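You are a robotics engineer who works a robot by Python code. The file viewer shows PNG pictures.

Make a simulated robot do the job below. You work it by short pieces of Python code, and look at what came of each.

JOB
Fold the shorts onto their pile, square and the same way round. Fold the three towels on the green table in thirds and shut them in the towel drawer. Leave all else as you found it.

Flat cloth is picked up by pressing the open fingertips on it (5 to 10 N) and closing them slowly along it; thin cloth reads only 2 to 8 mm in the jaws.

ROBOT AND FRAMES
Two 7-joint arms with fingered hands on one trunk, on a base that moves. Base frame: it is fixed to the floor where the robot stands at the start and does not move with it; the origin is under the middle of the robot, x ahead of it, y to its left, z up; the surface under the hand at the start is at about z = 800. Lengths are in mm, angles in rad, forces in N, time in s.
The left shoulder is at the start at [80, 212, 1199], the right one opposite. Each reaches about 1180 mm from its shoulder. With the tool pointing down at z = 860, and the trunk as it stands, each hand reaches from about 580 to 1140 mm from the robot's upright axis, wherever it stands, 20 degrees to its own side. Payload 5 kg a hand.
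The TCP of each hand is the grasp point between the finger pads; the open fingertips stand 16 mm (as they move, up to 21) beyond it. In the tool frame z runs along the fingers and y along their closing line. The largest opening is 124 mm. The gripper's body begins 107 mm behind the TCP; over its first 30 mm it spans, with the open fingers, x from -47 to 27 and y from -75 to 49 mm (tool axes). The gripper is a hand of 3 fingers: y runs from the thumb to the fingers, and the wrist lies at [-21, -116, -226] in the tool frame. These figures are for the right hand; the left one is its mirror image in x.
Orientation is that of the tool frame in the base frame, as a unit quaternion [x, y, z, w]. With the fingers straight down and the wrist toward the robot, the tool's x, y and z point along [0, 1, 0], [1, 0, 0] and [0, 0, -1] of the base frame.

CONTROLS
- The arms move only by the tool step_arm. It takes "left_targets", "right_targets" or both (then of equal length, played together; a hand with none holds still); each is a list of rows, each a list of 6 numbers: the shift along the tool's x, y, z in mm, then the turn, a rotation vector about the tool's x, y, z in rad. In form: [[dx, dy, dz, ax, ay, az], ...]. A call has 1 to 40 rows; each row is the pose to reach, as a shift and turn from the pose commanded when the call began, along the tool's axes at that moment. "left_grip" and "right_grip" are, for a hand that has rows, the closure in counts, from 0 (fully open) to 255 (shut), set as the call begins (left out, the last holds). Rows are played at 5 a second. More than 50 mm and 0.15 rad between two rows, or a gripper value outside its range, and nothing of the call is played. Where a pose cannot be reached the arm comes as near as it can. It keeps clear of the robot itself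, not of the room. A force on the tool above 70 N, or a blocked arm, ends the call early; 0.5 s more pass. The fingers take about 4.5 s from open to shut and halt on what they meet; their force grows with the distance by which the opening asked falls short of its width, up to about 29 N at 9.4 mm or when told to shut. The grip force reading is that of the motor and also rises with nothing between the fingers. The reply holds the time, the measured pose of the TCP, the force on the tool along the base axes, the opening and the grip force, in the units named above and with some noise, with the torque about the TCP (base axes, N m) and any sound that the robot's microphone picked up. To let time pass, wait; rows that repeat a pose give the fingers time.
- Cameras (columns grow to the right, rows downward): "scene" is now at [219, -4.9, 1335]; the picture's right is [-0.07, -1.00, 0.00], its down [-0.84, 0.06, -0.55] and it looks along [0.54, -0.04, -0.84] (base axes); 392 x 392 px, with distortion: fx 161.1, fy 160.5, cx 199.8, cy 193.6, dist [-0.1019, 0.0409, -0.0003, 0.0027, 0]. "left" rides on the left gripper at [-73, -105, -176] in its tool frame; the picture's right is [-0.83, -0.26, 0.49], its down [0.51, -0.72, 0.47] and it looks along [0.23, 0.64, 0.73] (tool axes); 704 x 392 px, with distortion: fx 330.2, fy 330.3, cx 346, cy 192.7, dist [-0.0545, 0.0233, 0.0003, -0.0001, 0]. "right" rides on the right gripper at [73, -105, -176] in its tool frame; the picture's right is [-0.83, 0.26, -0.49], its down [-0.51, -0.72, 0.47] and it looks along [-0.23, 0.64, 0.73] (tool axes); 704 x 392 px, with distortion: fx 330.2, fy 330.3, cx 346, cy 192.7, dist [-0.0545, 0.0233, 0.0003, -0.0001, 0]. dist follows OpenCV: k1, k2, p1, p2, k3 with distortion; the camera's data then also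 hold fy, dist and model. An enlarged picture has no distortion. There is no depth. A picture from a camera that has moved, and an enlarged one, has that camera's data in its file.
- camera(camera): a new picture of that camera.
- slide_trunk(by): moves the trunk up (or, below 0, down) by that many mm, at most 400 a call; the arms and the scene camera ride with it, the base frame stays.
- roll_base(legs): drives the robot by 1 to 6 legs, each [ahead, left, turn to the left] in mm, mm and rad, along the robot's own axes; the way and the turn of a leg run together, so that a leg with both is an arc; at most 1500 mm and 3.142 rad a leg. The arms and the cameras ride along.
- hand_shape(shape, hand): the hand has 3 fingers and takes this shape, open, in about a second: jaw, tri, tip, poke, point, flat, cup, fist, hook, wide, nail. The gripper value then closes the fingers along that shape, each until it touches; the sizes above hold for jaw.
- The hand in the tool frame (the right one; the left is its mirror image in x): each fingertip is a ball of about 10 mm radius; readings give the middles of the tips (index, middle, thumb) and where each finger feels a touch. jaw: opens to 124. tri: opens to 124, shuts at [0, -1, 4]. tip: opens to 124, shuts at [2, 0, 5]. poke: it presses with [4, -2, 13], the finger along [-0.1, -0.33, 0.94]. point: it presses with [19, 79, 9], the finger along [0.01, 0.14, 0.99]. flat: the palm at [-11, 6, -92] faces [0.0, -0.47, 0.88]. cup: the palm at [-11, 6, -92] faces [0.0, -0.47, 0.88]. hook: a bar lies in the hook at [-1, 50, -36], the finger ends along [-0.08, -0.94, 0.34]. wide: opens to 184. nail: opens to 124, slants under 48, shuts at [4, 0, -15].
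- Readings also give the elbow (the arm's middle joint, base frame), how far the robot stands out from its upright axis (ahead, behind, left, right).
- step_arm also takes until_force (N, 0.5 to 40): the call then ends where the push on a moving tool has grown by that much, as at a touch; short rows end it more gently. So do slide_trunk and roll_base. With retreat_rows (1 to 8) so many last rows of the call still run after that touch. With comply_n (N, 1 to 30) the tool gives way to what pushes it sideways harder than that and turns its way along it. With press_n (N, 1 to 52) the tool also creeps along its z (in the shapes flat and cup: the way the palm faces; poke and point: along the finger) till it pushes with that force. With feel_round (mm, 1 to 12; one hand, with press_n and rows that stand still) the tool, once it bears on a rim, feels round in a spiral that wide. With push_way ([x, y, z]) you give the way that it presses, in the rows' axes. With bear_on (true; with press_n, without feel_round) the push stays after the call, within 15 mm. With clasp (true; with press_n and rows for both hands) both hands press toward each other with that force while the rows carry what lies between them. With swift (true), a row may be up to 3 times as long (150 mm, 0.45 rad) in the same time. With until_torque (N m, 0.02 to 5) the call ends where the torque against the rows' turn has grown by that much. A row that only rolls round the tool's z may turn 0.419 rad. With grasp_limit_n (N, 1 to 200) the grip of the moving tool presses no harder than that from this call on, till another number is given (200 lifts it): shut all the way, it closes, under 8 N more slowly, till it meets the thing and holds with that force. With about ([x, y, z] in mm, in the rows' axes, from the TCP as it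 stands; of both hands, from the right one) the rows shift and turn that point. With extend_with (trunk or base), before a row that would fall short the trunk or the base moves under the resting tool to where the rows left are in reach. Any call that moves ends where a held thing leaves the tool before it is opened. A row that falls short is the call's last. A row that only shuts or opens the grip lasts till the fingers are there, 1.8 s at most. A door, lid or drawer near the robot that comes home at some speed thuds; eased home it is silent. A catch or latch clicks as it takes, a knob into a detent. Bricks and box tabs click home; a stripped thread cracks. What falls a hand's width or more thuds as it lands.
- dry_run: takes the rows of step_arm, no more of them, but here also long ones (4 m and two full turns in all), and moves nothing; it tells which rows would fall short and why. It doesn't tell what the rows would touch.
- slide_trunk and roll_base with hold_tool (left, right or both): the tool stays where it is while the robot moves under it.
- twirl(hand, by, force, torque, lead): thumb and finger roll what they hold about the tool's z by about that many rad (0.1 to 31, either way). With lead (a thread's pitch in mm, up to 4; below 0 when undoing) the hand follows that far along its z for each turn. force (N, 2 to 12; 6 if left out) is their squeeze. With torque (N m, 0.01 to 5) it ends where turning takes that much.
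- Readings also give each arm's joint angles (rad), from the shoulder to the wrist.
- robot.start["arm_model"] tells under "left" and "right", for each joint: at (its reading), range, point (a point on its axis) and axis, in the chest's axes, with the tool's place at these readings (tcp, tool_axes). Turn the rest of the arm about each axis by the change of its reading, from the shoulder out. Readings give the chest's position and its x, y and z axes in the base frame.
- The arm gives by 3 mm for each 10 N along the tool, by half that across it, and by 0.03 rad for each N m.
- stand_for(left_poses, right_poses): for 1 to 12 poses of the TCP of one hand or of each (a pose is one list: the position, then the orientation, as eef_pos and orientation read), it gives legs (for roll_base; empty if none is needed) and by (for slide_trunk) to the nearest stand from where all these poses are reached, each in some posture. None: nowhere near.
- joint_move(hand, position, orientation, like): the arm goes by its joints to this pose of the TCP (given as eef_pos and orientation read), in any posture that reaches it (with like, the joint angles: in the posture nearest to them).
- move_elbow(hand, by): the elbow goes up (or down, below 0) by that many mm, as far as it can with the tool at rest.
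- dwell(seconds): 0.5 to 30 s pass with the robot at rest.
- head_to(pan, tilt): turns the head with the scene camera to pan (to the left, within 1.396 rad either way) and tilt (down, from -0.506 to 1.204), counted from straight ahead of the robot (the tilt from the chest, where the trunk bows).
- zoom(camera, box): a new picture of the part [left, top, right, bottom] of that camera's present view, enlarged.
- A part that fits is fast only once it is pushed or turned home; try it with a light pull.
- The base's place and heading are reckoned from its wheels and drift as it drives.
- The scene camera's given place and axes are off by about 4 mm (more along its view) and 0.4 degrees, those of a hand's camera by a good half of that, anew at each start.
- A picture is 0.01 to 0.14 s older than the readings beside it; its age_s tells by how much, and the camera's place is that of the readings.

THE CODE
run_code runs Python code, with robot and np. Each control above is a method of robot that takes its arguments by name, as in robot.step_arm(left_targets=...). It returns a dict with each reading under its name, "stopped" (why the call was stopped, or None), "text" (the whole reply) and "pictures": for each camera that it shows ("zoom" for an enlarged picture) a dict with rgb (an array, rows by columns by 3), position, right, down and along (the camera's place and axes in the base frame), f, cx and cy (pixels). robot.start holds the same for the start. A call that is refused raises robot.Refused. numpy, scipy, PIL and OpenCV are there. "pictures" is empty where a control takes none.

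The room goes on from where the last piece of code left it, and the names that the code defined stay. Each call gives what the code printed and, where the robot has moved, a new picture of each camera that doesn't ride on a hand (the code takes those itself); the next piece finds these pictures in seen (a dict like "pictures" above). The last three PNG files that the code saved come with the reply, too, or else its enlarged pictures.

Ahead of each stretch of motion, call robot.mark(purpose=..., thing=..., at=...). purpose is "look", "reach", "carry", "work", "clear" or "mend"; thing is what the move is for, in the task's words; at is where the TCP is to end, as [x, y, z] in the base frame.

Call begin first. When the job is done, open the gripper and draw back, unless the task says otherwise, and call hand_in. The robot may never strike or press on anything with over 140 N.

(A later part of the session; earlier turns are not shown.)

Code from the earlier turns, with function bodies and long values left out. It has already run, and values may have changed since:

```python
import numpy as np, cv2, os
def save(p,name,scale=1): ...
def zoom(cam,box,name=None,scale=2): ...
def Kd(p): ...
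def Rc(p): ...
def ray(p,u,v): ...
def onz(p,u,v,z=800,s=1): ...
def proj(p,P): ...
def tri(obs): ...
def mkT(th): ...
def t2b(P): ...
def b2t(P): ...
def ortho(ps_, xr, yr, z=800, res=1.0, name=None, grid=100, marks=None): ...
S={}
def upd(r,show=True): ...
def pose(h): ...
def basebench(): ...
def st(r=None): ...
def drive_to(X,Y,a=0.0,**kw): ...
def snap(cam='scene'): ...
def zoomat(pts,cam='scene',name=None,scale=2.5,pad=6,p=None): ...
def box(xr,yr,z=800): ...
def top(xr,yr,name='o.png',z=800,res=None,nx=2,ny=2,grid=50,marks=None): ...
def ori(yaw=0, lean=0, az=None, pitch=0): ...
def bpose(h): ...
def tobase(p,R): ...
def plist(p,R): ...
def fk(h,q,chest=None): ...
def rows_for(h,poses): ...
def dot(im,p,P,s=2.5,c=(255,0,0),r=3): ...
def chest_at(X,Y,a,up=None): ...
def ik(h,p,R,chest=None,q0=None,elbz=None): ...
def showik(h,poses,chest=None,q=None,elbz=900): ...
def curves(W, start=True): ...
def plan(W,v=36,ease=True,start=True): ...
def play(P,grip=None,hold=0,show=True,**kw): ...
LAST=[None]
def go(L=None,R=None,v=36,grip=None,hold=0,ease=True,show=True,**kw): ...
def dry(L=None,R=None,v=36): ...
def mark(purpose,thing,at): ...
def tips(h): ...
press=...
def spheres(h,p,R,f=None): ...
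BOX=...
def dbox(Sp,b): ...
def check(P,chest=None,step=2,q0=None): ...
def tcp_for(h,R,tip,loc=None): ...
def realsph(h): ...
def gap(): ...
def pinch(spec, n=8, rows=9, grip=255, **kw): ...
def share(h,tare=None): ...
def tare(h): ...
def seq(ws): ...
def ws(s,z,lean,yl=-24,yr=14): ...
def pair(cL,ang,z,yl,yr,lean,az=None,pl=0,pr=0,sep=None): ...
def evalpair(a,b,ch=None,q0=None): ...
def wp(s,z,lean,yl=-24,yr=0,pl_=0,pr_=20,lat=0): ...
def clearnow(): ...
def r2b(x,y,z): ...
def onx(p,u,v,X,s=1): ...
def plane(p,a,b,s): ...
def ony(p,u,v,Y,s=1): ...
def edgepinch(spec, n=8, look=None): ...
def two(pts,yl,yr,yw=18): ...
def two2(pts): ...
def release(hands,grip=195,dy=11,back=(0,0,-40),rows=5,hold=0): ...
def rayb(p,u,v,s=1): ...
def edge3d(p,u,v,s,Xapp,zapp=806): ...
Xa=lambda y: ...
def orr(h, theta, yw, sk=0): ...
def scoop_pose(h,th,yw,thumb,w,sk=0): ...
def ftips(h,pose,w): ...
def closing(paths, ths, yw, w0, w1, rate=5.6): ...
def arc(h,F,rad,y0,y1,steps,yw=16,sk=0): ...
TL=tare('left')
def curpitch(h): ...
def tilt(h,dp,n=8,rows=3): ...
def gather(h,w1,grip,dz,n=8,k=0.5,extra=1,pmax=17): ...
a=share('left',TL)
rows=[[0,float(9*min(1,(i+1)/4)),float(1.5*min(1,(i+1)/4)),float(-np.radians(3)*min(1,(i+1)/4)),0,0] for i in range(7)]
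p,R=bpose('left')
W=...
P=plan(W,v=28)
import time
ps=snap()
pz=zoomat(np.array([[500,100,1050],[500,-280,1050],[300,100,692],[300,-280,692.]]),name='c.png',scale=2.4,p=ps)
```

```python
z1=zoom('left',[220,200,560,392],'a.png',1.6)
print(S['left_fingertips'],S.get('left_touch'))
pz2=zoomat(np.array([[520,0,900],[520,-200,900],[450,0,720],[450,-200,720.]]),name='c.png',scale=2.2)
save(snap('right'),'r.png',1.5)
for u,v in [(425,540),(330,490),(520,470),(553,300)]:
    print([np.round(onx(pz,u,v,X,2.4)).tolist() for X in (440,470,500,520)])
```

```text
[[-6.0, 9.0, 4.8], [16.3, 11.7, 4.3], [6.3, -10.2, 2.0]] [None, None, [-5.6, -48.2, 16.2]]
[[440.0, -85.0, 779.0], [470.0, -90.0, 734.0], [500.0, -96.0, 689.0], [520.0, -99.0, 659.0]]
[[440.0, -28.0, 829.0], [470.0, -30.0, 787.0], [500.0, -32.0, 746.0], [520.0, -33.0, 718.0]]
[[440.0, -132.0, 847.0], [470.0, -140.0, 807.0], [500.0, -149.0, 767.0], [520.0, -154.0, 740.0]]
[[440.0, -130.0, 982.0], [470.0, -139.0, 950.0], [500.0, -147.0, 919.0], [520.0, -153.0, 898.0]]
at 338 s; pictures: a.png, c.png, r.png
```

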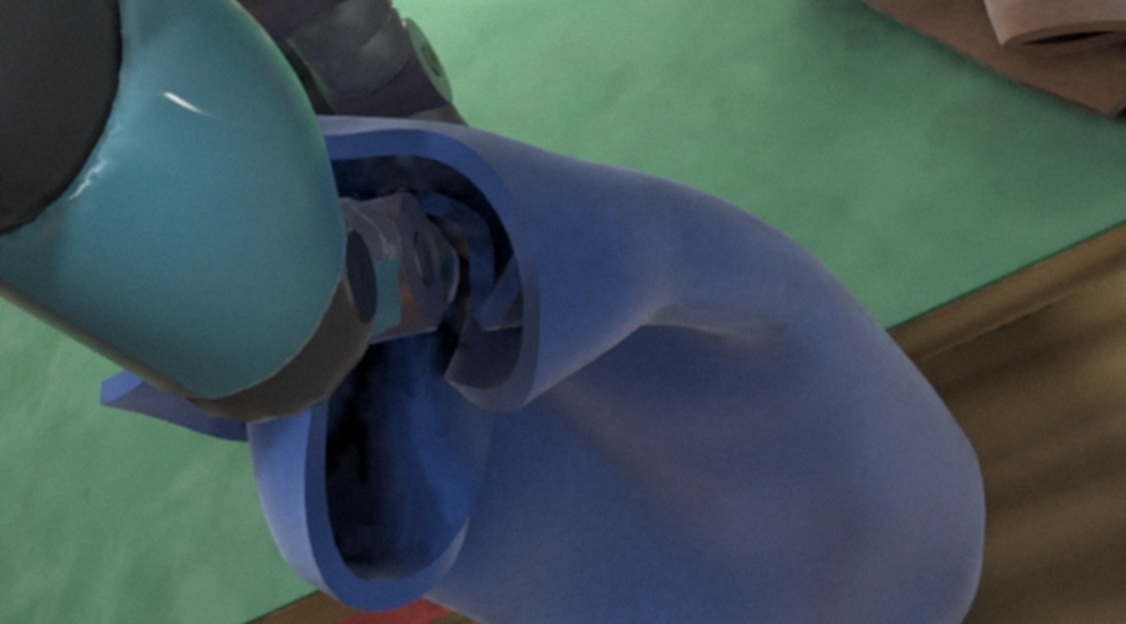

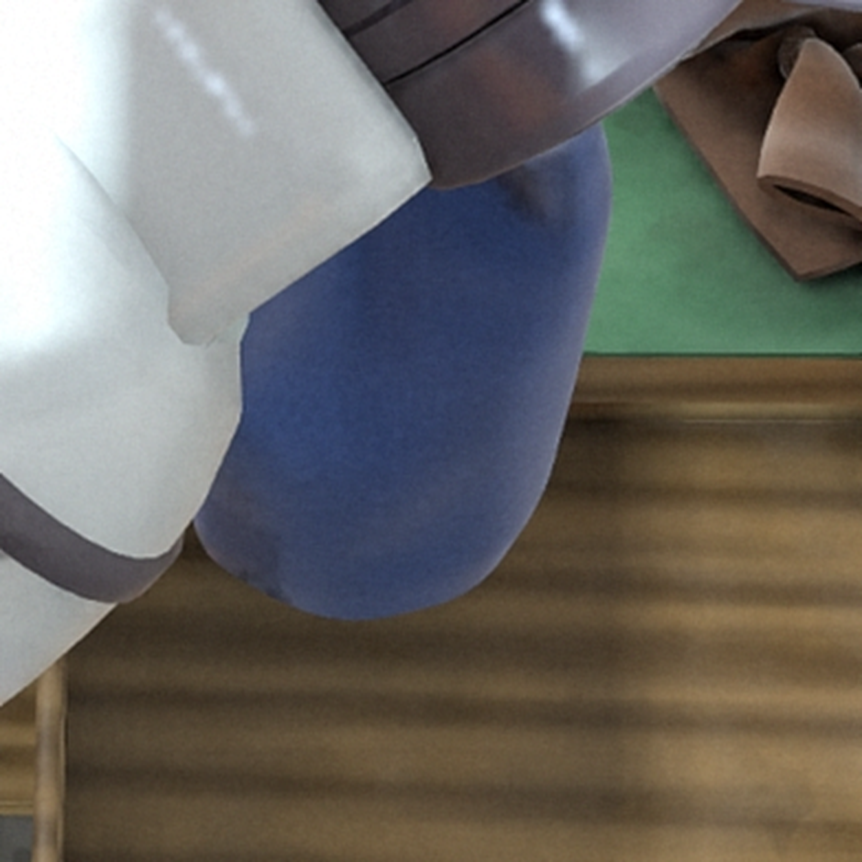

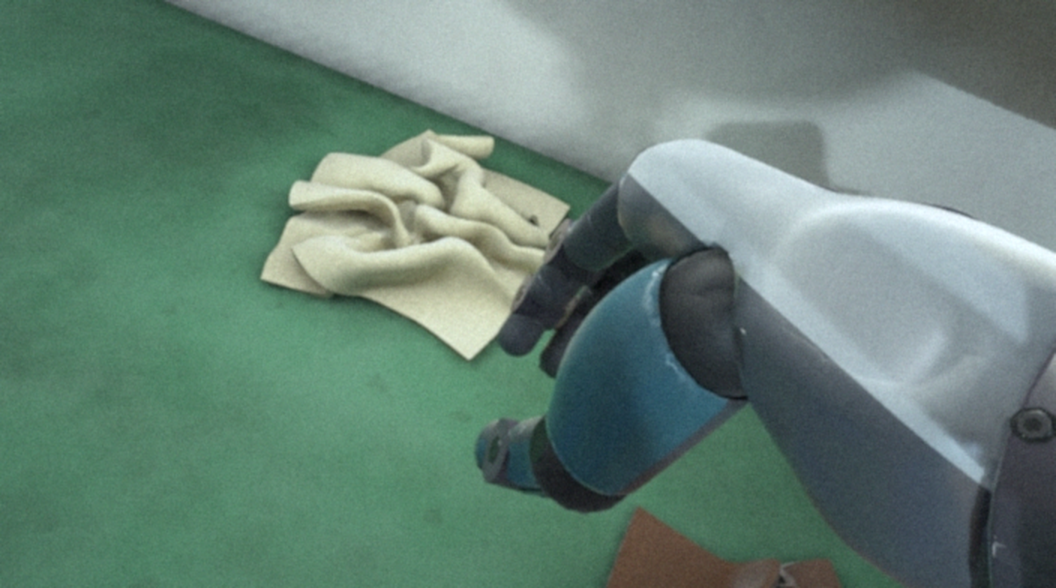

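```python
print('panel inner top',np.round(b2t(onz(pz,500,912,780,2.4))),'wood front top',np.round(b2t(onz(pz,500,902,765,2.4))),'left wall inner',np.round(b2t(onz(pz,254,700,765,2.4))),np.round(b2t(onz(pz,248,890,765,2.4))),'table edge',np.round(b2t(onz(pz,700,394,802,2.4))))
yy=-86
W={'left':[(np.array([x,yy,z],float),ori(0,pitch=p)) for x,z,p in [(520,968,16),(516,936,17),(458,908,17),(402,868,15),(354,822,11),(322,780,7),(308,750,4)]]}
P=plan(W,v=24); print(len(P['left'])); check({'left':P['left'],'right':[bpose('right')]*len(P['left'])})
```

```text
panel inner top [ 226. -107.  780.] wood front top [ 236. -110.  765.] left wall inner [345.  14. 765.] [242.  15. 765.] table edge [ 532. -258.  802.]
17
left ik err 0.0 margin 0.34 end elbow [ 10.3 334.4 870.1]
right ik err 0.0 margin 0.86 end elbow [ 257.4 -399.5 1125.5]
   ('left', 'drawerfront') (6, 'row', 16, 'sph', 12)
   ('left', 'drawerfloor') (42, 'row', 16, 'sph', 1)
   arms apart 78
at 338 s; pictures: none, as the robot has not moved
```

```python
play(P)
ps=snap(); pz=zoomat(box((220,560),(-260,60),700),name='c.png',scale=2.4,p=ps)
pl=snap('left'); save(pl,'l.png',1.6)
```

```text
> left joints allow a turn about the tool's z of: [4.887, -1.396]
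  > stops so far: 1
L [307.3 -86.7 749.6] z [0.07, 0.0, -1.0] y [1.0, -0.0, 0.07] F [0.  0.1 0. ] w 2.5 gf 28.7 elb [ 10.4 333.9 870.9]
R [ 787.5 -121.   925.9] z [0.08, 0.27, -0.96] y [1.0, 0.03, 0.09] F [0.1 1.4 1.2] w 32.5 gf 0.1 elb [ 257.2 -400.  1125.9]
t 341.3 base [-198.347, -2.062, 0.004] trunk [-494.0, 70.0]
at 341 s; pictures: scene, c.png, l.png
```

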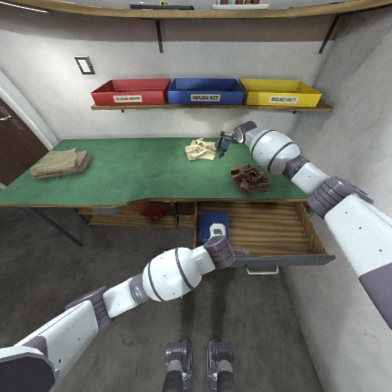

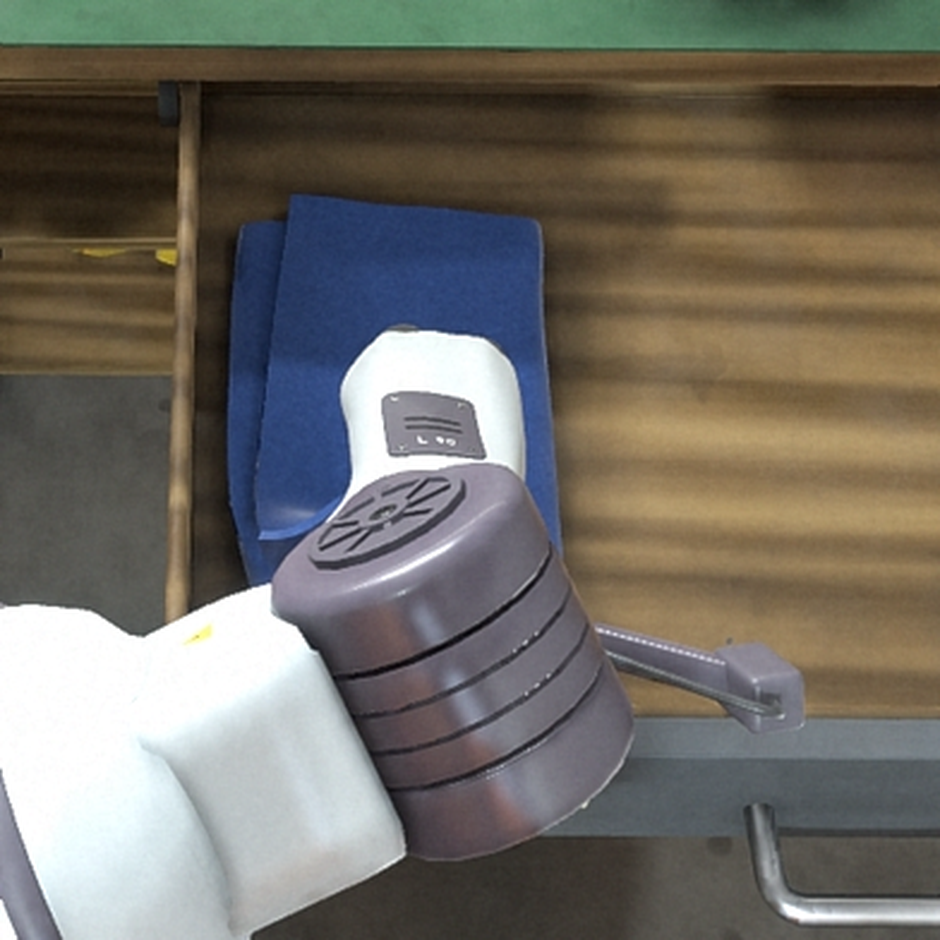

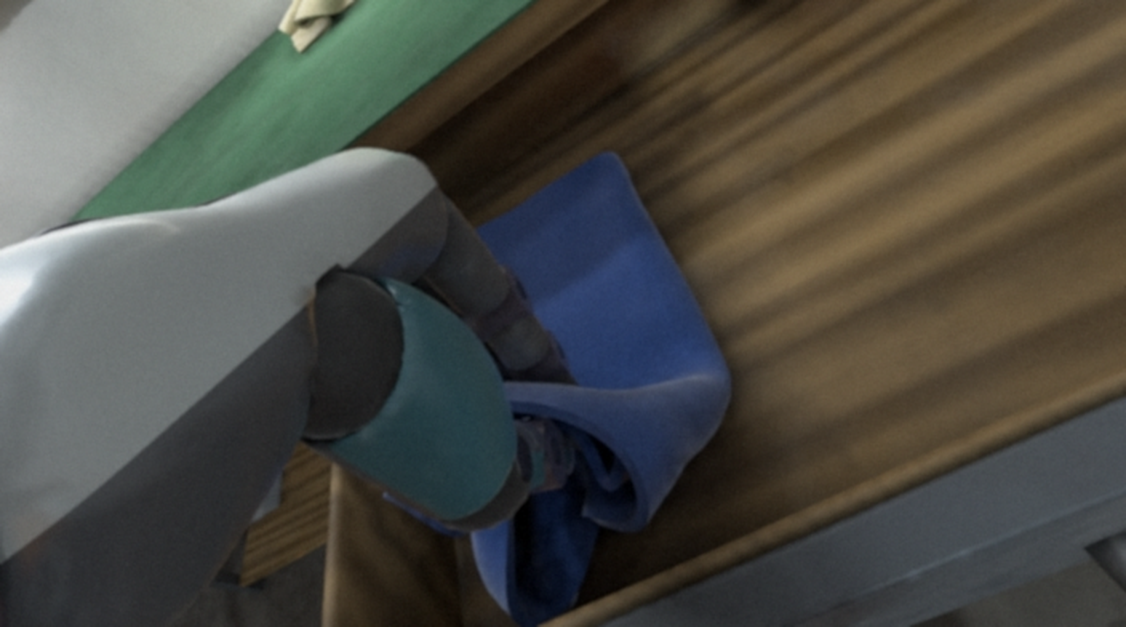

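```python
for n,(u,v,z) in {'far-left low':(240,225,705),'top corner':(290,196,710),'far-right':(540,220,708),'left mid':(229,480,700),'right mid':(558,520,705),'top edge near':(259,535,740)}.items(): print(n,np.round(b2t(onz(pz,u,v,z,2.4))))
```

```text
far-left low [497.  -7. 705.]
top corner [511. -32. 710.]
far-right [ 498. -158.  708.]
left mid [361.  -2. 700.]
right mid [ 339. -149.  705.]
top edge near [316. -14. 740.]
at 341 s; pictures: none, as the robot has not moved
```

```python
W={'left':[(np.array([312,-86,733.]),ori(0,pitch=9)),(np.array([338,-87,726.]),ori(0,pitch=17))]}
P=plan(W,v=12); check(P); play(P)
ps=snap(); pz=zoomat(box((220,560),(-260,60),700),name='c.png',scale=2.4,p=ps)
pl=snap('left'); save(pl,'l.png',1.6)
```

```text
left ik err 0.0 margin 0.46 end elbow [ -0.1 345.3 870.4]
   ('left', 'drawerfront') (-1, 'row', 2, 'sph', 12)
   ('left', 'drawerfloor') (18, 'row', 6, 'sph', 0)
  > left joints allow a turn about the tool's z of: [5.411, -1.92]
  > stops so far: 1
L [337.8 -86.6 726.2] z [0.29, -0.0, -0.96] y [0.96, 0.01, 0.29] F [-1.1 -0.   2.6] w 2.5 gf 29.3 elb [ -0.7 345.6 870. ]
R [ 787.5 -120.8  925.8] z [0.08, 0.27, -0.96] y [1.0, 0.03, 0.09] F [-0.1  1.5  1.4] w 32.5 gf 0.1 elb [ 257.2 -400.  1125.9]
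t 343.5 base [-198.347, -2.062, 0.004] trunk [-494.0, 70.0]
at 344 s; pictures: scene, c.png, l.png
```

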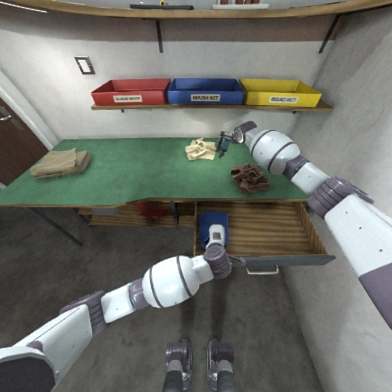

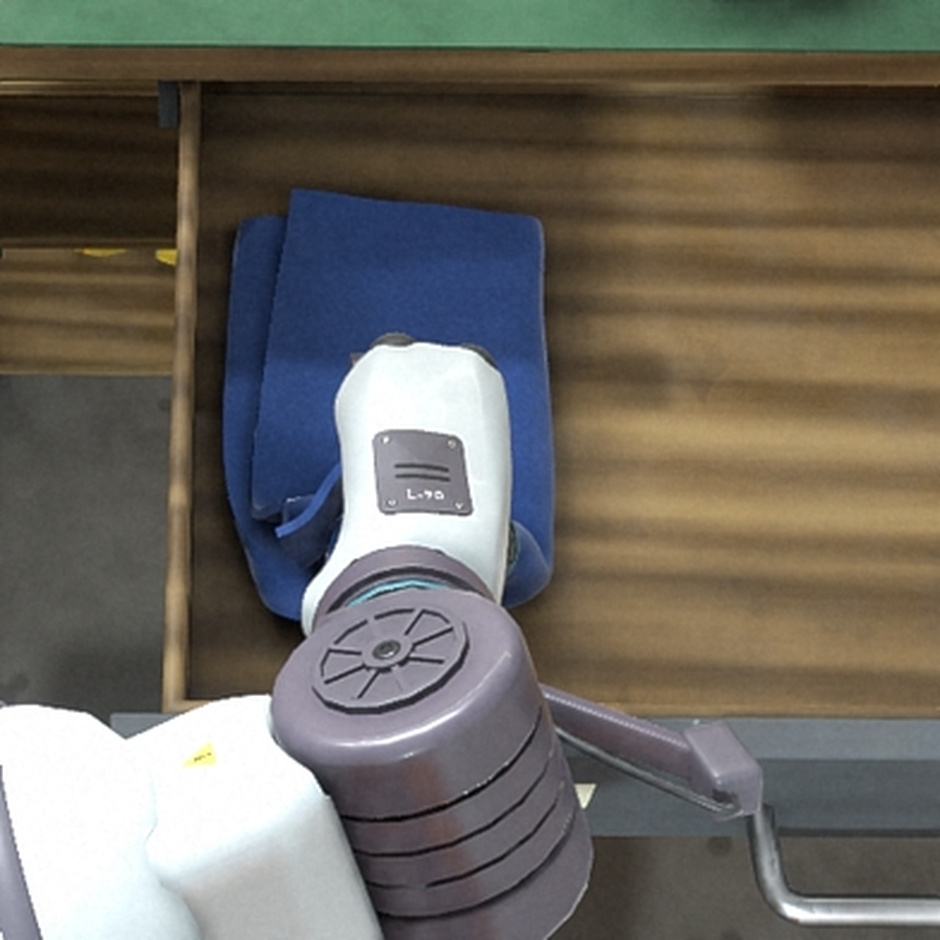

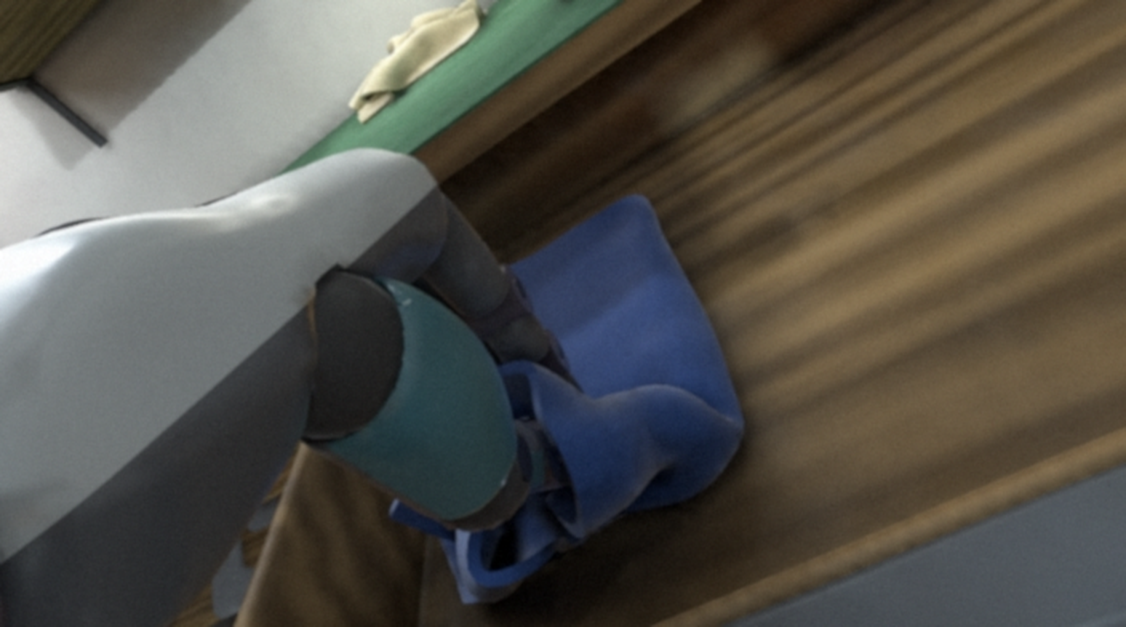

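```python
mark('mend','folded blue towel',[300,-86,748])
W={'left':[(np.array([328,-86,748.]),ori(0,pitch=13)),(np.array([310,-85,756.]),ori(0,pitch=8)),(np.array([299,-85,748.]),ori(0,pitch=4))]}
BOX['drawerfront']=([205,-600,680],[227,45,783]); BOX['drawerfront2']=([226,-588,680],[237,30,767])
P=plan(W,v=14); check(P); play(P)
ps=snap(); pz=zoomat(box((220,560),(-260,60),700),name='c.png',scale=2.4,p=ps)
pl=snap('left'); save(pl,'l.png',1.6)
```

```text
left ik err 0.0 margin 0.44 end elbow [  4.7 337.1 869.5]
   ('left', 'drawerfront') (7, 'row', 6, 'sph', 12)
   ('left', 'drawerfloor') (27, 'row', 0, 'sph', 0)
   ('left', 'drawerfront2') (12, 'row', 6, 'sph', 11)
  > left joints allow a turn about the tool's z of: [4.887, -1.396]
  > stops so far: 1
L [299.6 -85.3 747.6] z [0.07, 0.01, -1.0] y [1.0, -0.0, 0.07] F [-0.   0.1  0.2] w 2.5 gf 29.2 elb [  4.6 335.2 869. ]
R [ 787.6 -120.9  925.6] z [0.08, 0.27, -0.96] y [1.0, 0.03, 0.09] F [0.1 1.4 1.7] w 32.5 gf 0.2 elb [ 257.2 -400.  1125.9]
t 345.3 base [-198.347, -2.062, 0.004] trunk [-494.0, 70.0]
at 345 s; pictures: scene, c.png, l.png
```

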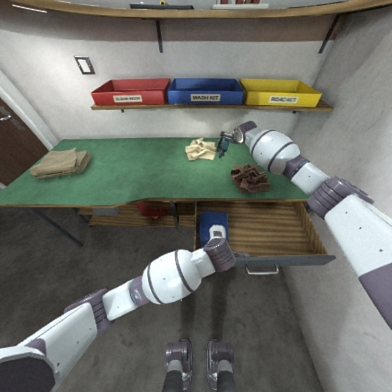

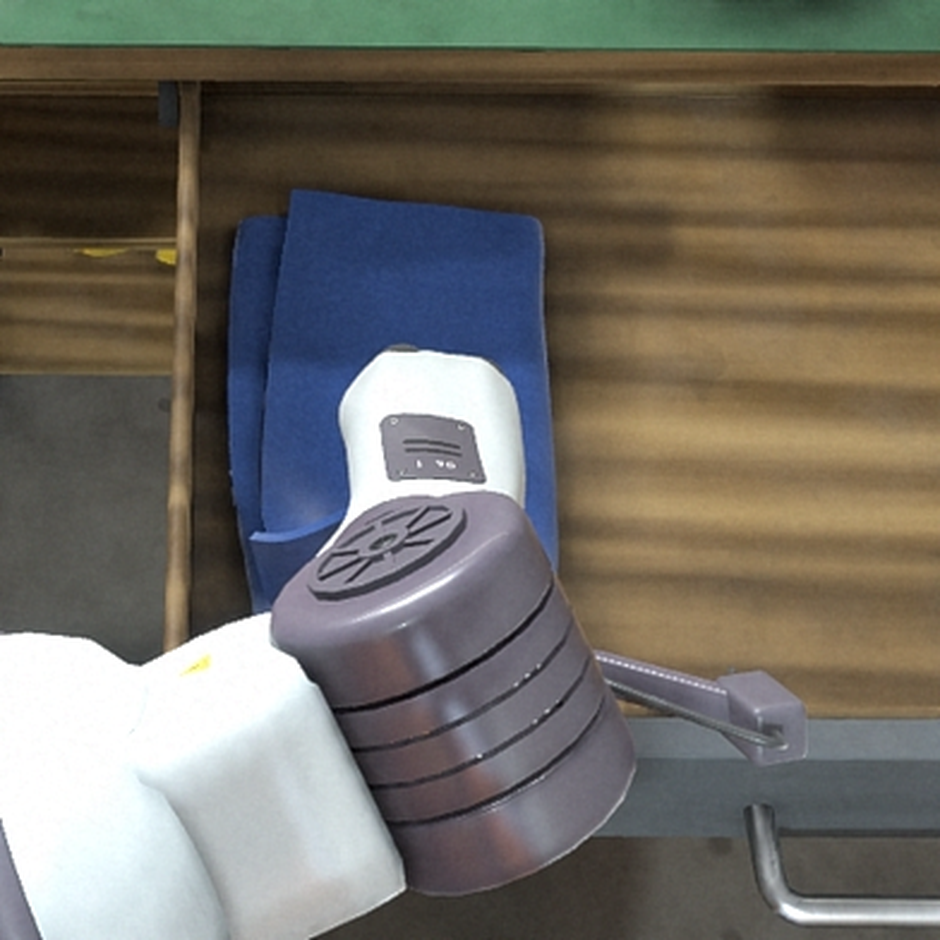

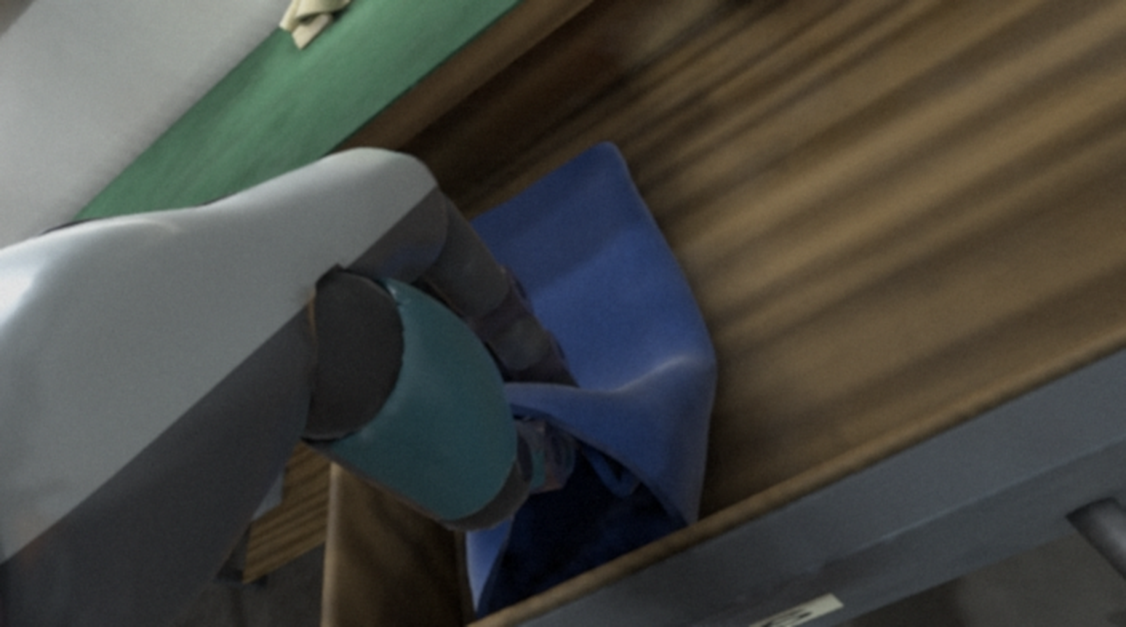

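```python
mark('clear','folded blue towel',[330,-40,900])
release(['left'],grip=190,dy=15,rows=5)
W={'left':[(np.array([308,-85,778.]),ori(0,pitch=4)),(np.array([292,-83,808.]),ori(0,pitch=4)),(np.array([330,-20,880.]),ori(-10,pitch=4)),(np.array([440,60,930.]),ori(-25,pitch=4))]}
P=plan(W,v=26); check({'left':P['left'],'right':[bpose('right')]*len(P['left'])}); play(P)
ps=snap(); pz=zoomat(box((220,560),(-260,60),700),name='c.png',scale=2.4,p=ps)
T=top((200,600),(-260,60),'o.png',z=705,nx=2,ny=2)
```

```text
left ik err 0.0 margin 0.23 end elbow [ 92.7 471.9 984.6]
right ik err 0.0 margin 0.86 end elbow [ 257.5 -399.5 1125.7]
   ('left', 'drawerfront') (26, 'row', 0, 'sph', 12)
   ('left', 'drawerfloor') (54, 'row', 0, 'sph', 1)
   ('left', 'drawerfront2') (27, 'row', 0, 'sph', 11)
   arms apart 206
  > left joints allow a turn about the tool's z of: [3.84, -0.873]
  > stops so far: 1
L [439.5  60.6 930.3] z [0.07, -0.03, -1.0] y [0.91, -0.42, 0.07] F [-0.1 -0.3  0.1] w 32.5 gf 0.1 elb [ 93.1 476.4 990. ]
R [ 787.2 -120.8  925.2] z [0.08, 0.27, -0.96] y [1.0, 0.03, 0.09] F [0.2 1.4 1.3] w 32.5 gf 0.1 elb [ 257.2 -400.  1125.9]
t 349.9 base [-198.389, -2.153, 0.004] trunk [-494.0, 70.0]
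at 350 s; pictures: scene, c.png, o.png
```

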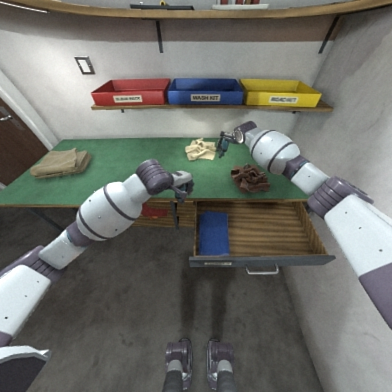

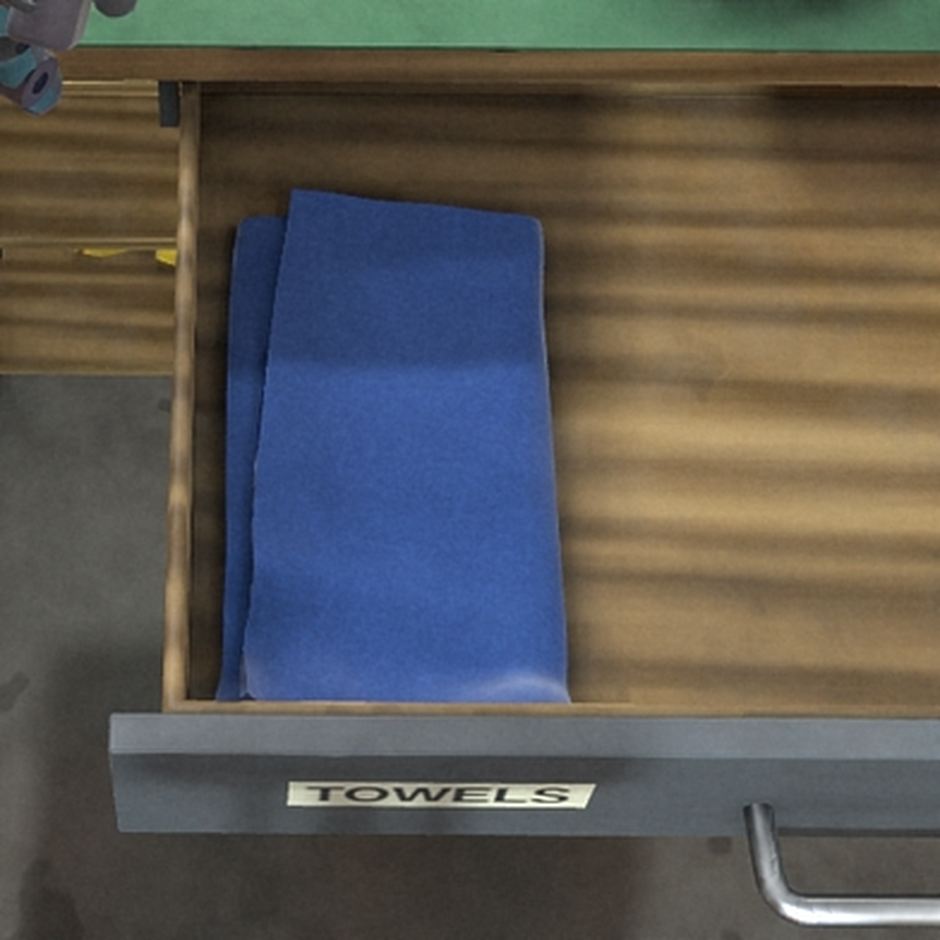

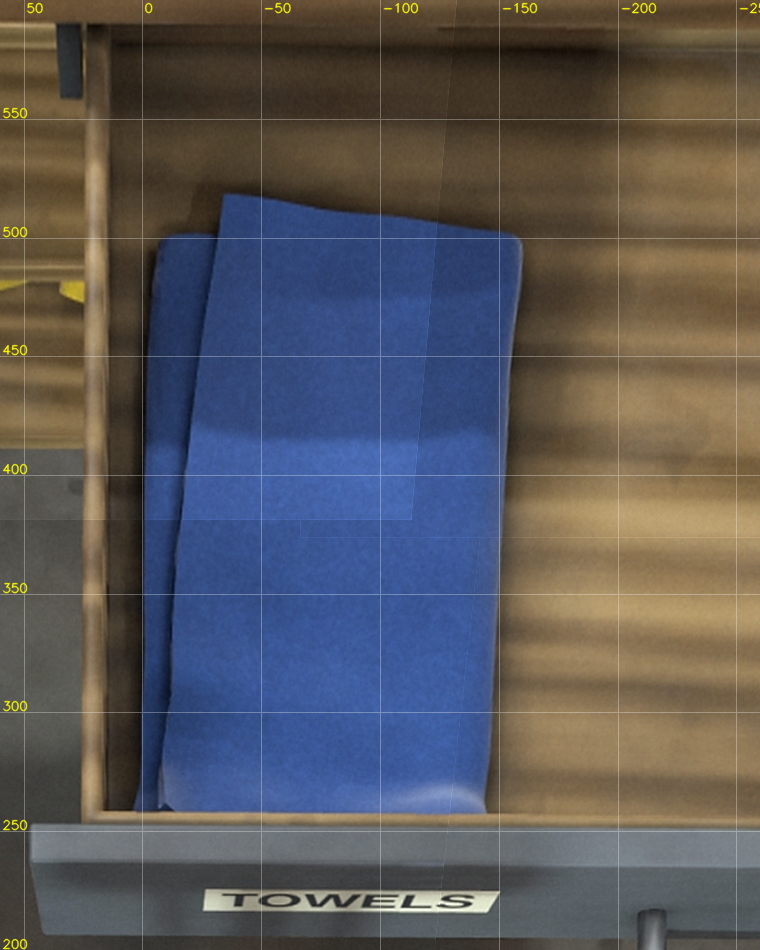

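```python
T=top((820,1170),(-160,140),'o.png',z=805,nx=2,ny=2,grid=25)
pr=snap('right'); z1=zoomat(box((850,980),(-110,100),805),cam='right',name='a.png',scale=1.7,p=pr)
ortho([pr,z1],(840,1000),(-130,110),z=805,res=0.22,name='b.png',grid=25);
```

```text
at 350 s; pictures: o.png, a.png, b.png
```

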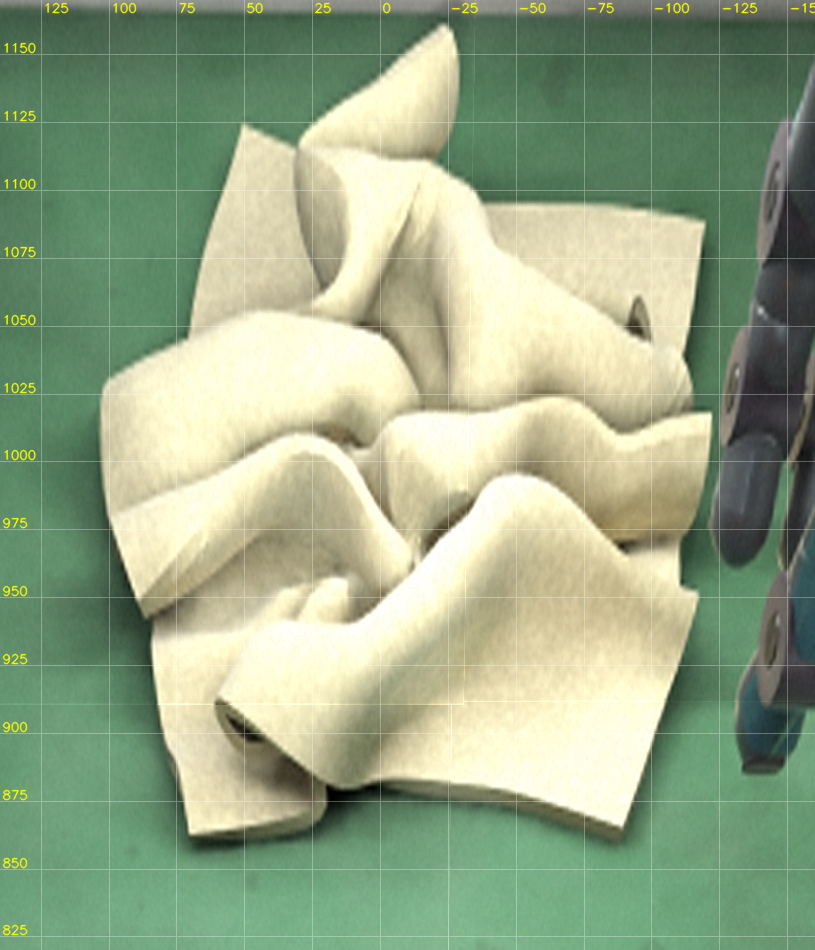

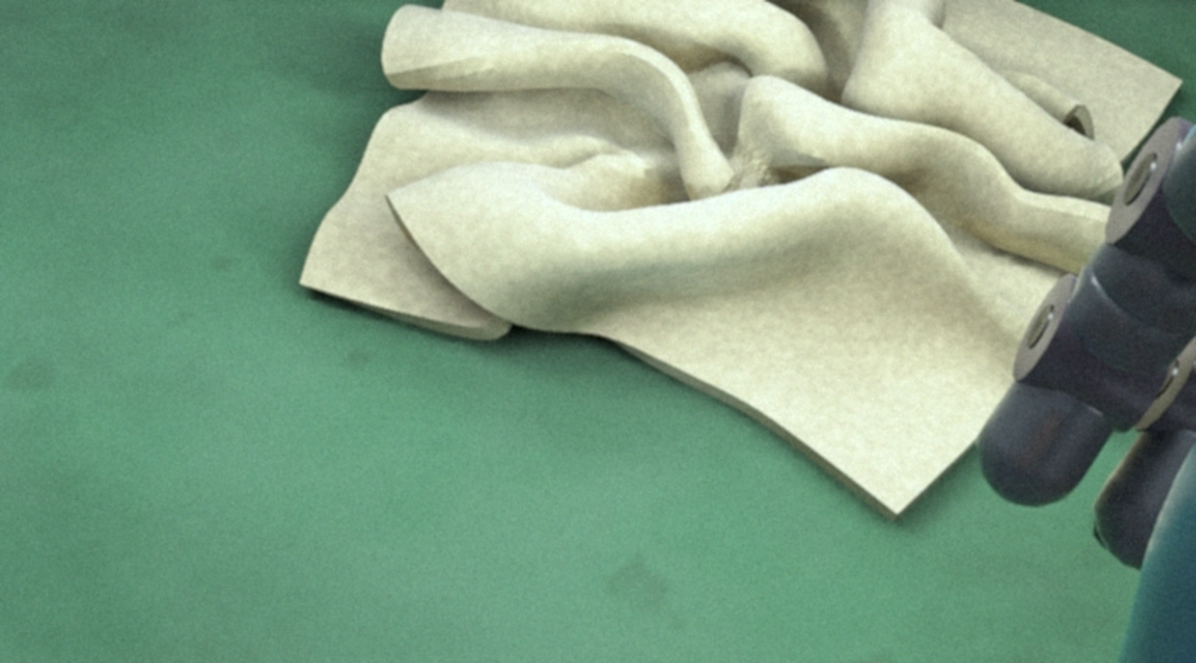

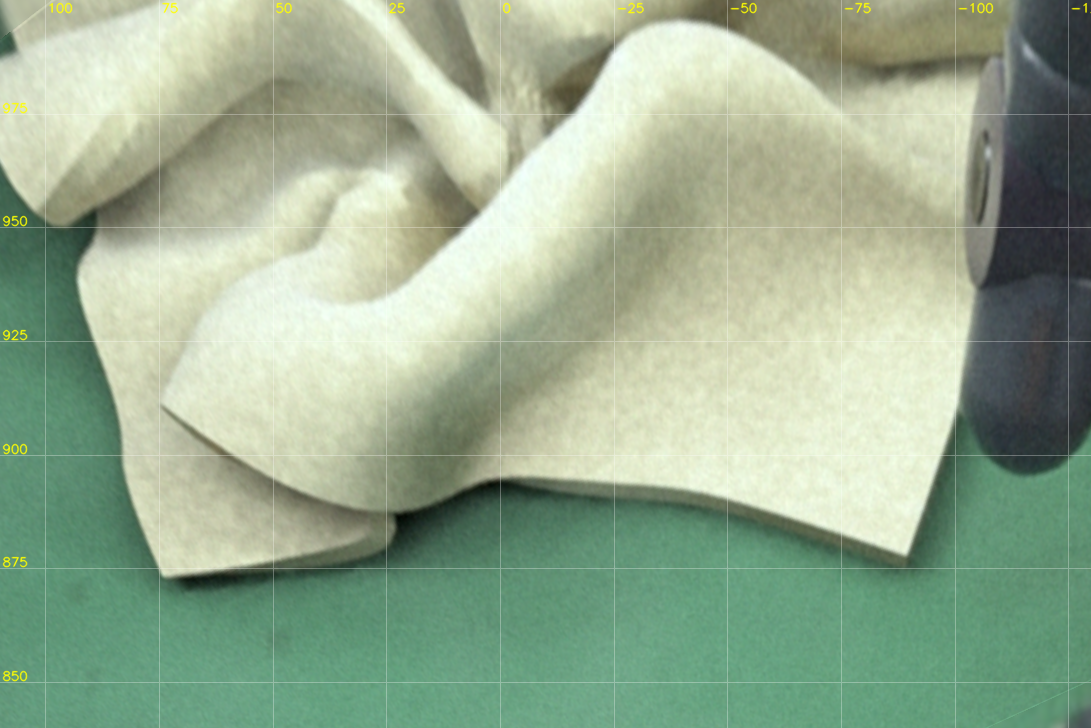

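```python
for z in (805,809): print(z,np.round(b2t(onz(z1,895,514,z,1.7)),1),np.round(b2t(onz(z1,301,283,z,1.7)),1))
def corner_tcp(c,yaw,w=52,out=16):
    d=np.array([np.cos(np.radians(yaw)),np.sin(np.radians(yaw))]); return np.array(c)+d*((w/2+10)-out)
c=corner_tcp((872,-89),29); print(c)
RR=ori(29,pitch=3)
W={'right':[(np.array([835,-102,905.]),ori(18,8,90,pitch=4)),(np.array([c[0]-6,c[1]-3,868.]),RR),(np.array([c[0],c[1],846.]),RR)],
   'left':[(np.array([600,95,935.]),ori(-27,pitch=4)),(np.array([740,115,915.]),ori(-30,pitch=4)),(np.array([815,120,890.]),ori(-30,pitch=4))]}
P=plan(W,v=34); print(len(P['left'])); check(P); dry(W['left'],W['right']+[(np.array([c[0],c[1],818.]),RR)][:0],v=34)
showik('right',[((c[0],c[1],818),RR)]);
```

```text
805 [877.4 -88.8 805. ] [873.4  74.  805. ]
809 [874.6 -89.  809. ] [870.6  71.6 809. ]
[889.5 -79.3]
13
right ik err 38.1 margin 0.12 end elbow [ 314.7 -186.2 1181.4]
left ik err 0.0 margin 0.42 end elbow [ 279.4  299.4 1107.7]
   ('right', 'shelf') (56, 'row', 10, 'sph', 14)
   ('right', 'table') (47, 'row', 12, 'sph', 11)
   arms apart 128
dry 13 rows: right hand would fall short: row 8, 9, 10, 11, 12, 13 (row 8: the arm is stretched; short by 9.0 mm and 0.035 rad; the last pose is in reach with the trunk moved by -100.0 mm; with extend_with the robot looks for a place from which the rows are in reach)
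r [889.0, -79.0, 818.0] err 44.6 minmargin 0.12 j4 q [1.6, 0.01, -1.16, 0.16, 1.47, -0.61, -0.57] elb [311.0, -186.0, 1168.0] wr [734.0, -158.0, 1041.0]
at 350 s; pictures: scene
```

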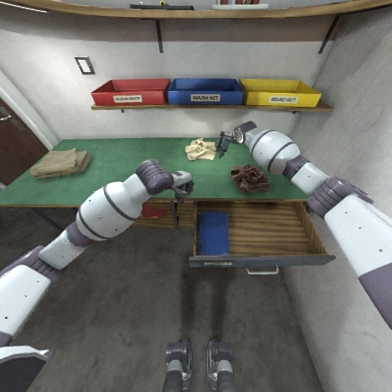

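```python
mark('reach','cream towel corner',[c[0],c[1],823])
drive_to(-98,-2,0.004)
W={'right':[(np.array([c[0]-2,c[1]-14,885.]),ori(20,6,90,pitch=4)),(np.array([c[0],c[1],862.]),RR),(np.array([c[0],c[1],846.]),RR)],
   'left':[(np.array([660,95,930.]),ori(-27,pitch=4)),(np.array([760,115,912.]),ori(-30,pitch=4)),(np.array([815,120,890.]),ori(-30,pitch=4))]}
P=plan(W,v=34); print(len(P['left'])); check(P)
ok=dry(W['left'],W['right'],v=34)
if ok:
    play(P,grip=145)
    pr=snap('right'); z1=zoomat(box((850,950),(-130,-20),806),cam='right',name='a.png',scale=1.5,p=pr)
    pl=snap('left'); z2=zoomat(box((850,950),(-130,100),806),cam='left',name='b.png',scale=1.5,p=pl)
    ortho([pl,z2],(830,980),(-140,110),z=808,res=0.22,name='o.png',grid=25,marks=tips('right')); print(tips('right'))
```

```text
leg [100.4  -0.2] 0.0
  > stops so far: 1
L [540.1  60.2 931.2] z [0.07, -0.03, -1.0] y [0.91, -0.42, 0.08] F [-0.4  0.5  0.1] w 32.5 gf 0.0 elb [194.3 476.4 989. ]
R [ 887.8 -121.7  927. ] z [0.08, 0.27, -0.96] y [1.0, 0.03, 0.09] F [0.  1.5 1.7] w 32.5 gf 0.1 elb [ 358.5 -399.9 1125.8]
t 351.7 base [-94.973, -3.387, 0.001] trunk [-494.0, 70.0]
10
right ik err 0.0 margin 0.70 end elbow [ 381.7 -325.6 1122.9]
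left ik err 0.0 margin 0.42 end elbow [ 313.5  388.2 1046.8]
   ('right', 'shelf') (52, 'row', 6, 'sph', 14)
   ('right', 'table') (47, 'row', 9, 'sph', 11)
   arms apart 124
dry 10 rows: every row is in reach
  > left joints allow a turn about the tool's z of: [1.222, -2.443]
  > right joints allow a turn about the tool's z of: [1.571, -0.524]
  > stops so far: 1
L [815.6 121.2 889. ] z [0.06, -0.03, -1.0] y [0.87, -0.5, 0.07] F [-0.1 -0.7  0.1] w 51.5 gf 0.0 elb [ 315.1  389.5 1048. ]
R [890.9 -78.4 845.8] z [0.05, 0.03, -1.0] y [0.87, 0.48, 0.05] F [0.1 2.2 1.1] w 53.3 gf 0.1 elb [ 382.4 -325.4 1121.9]
t 354.1 base [-94.749, -3.379, 0.001] trunk [-494.0, 70.0]
[[918.6 -54.1 843. ]
 [931.6 -73.6 843.5]
 [858.9 -96.6 841.3]]
at 354 s; pictures: scene, a.png, b.png, o.png
```

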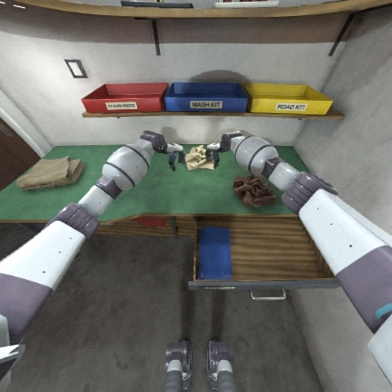

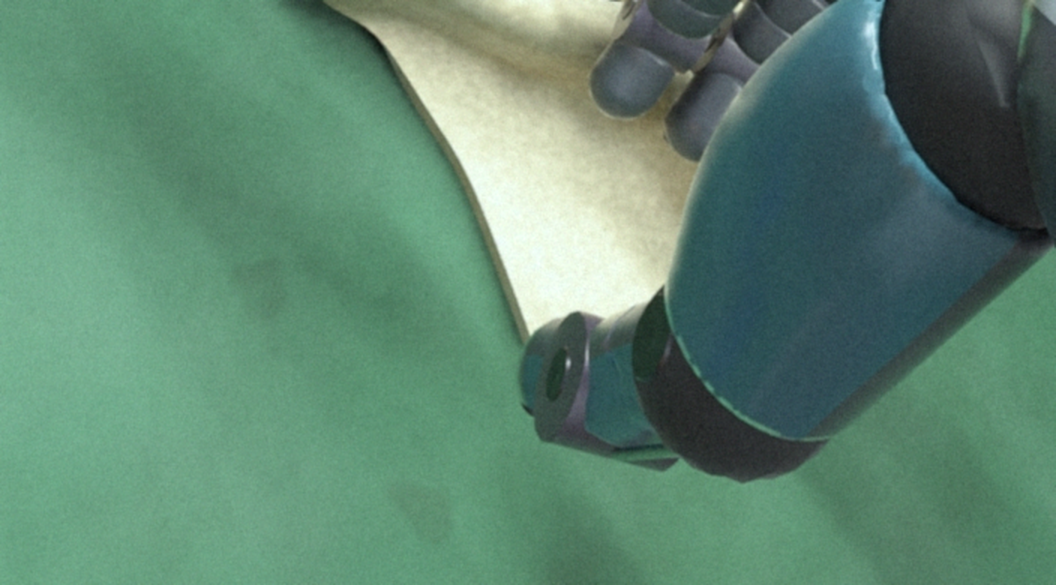

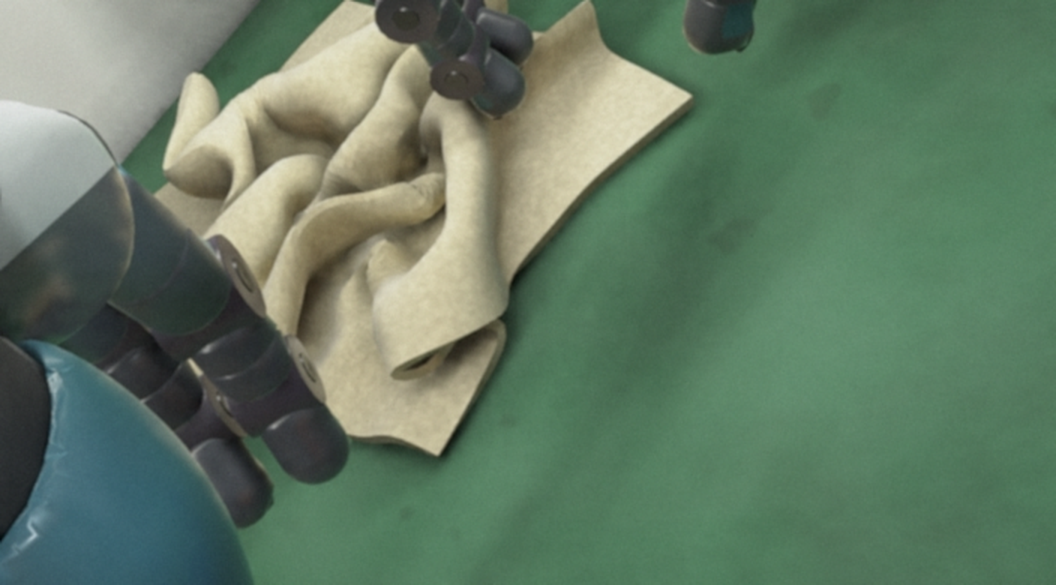

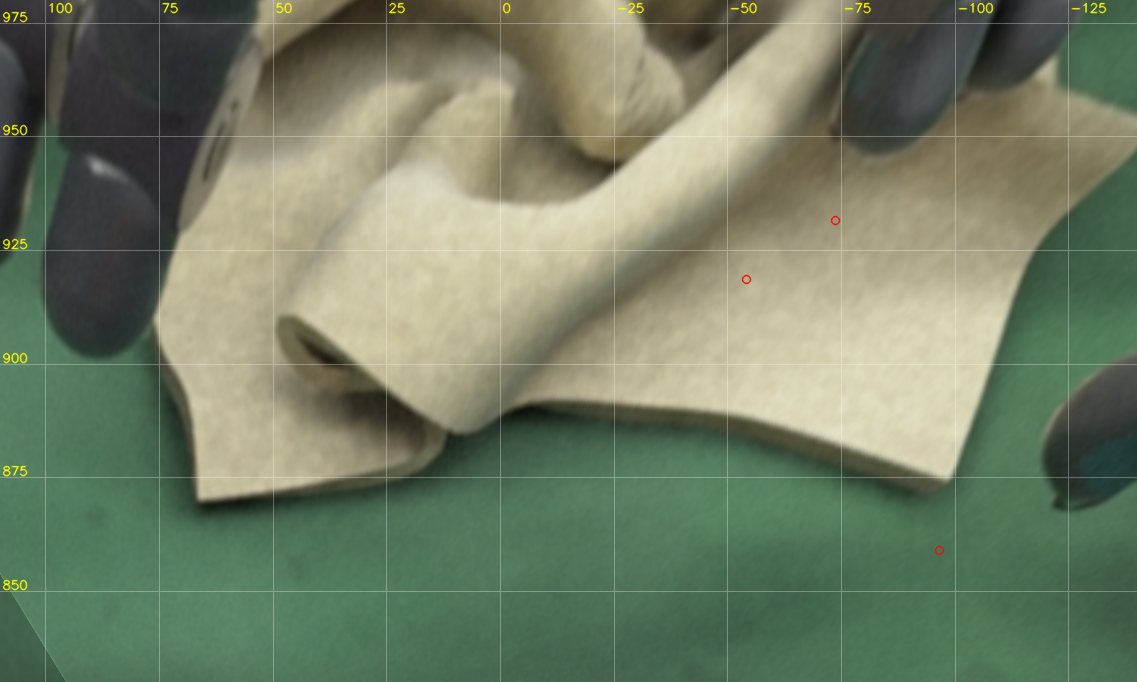

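```python
print([np.round(b2t(onz(z1,u,v,808,1.5)),1).tolist() for u,v in [(527,340),(460,170)]])
TR=tare('right')
go(R=[(np.array([891.5,-81.5,826.]),RR)],v=12,show=False)
press(['right'],8,5)
a=share('right',TR); print(tips('right'),curpitch('right'))
def balance(h,T,n=8,lo=0.3,hi=0.75):
    for k in range(3):
        f,t=share(h,T); s=t/(f+t)
        if lo<=s<=hi: return True
        tilt(h,float(np.clip((0.52-s)*3.2,-2,2)),n)
    f,t=share(h,T); return lo<=t/(f+t)<=hi
print(balance('right',TR),curpitch('right')); print(tips('right'))
pl=snap('left'); z2=zoomat(box((850,950),(-130,-20),815),cam='left',name='b.png',scale=1.5,p=pl)
z1=zoom('right',[200,130,480,380],'a.png',1.4)
```

```text
[[874.3, -87.8, 808.0], [887.7, -43.5, 808.0]]
  > right joints allow a turn about the tool's z of: [1.571, -0.349]
  > stops so far: 1
L [814.7 120.7 889.2] z [0.06, -0.03, -1.0] y [0.87, -0.5, 0.07] F [-0.1  0.   0.1] w 51.5 gf 0.1 elb [ 313.9  389.8 1047. ]
R [891.2 -82.8 822.1] z [0.04, 0.02, -1.0] y [0.87, 0.48, 0.05] F [-0.2  1.   8.6] w 53.6 gf 0.2 elb [ 381.8 -314.9 1113. ]
t 356.2 base [-94.749, -3.379, 0.001] trunk [-494.0, 70.0]
right N 7.5 fingers 1.5 thumb 6.0 Fy -0.5
[[ 918.9  -58.5  819. ]
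 [ 929.2  -78.6  819.8]
 [ 858.7 -100.6  816.8]] 2.754504485070528
right N 7.5 fingers 1.5 thumb 6.0 Fy -0.5
right N 6.4 fingers 1.6 thumb 4.8 Fy -0.6
True 2.174026704763003
[[918.5 -57.5 819. ]
 [929.6 -78.2 819. ]
 [859.5 -99.5 817. ]]
at 357 s; pictures: scene, b.png, a.png
```

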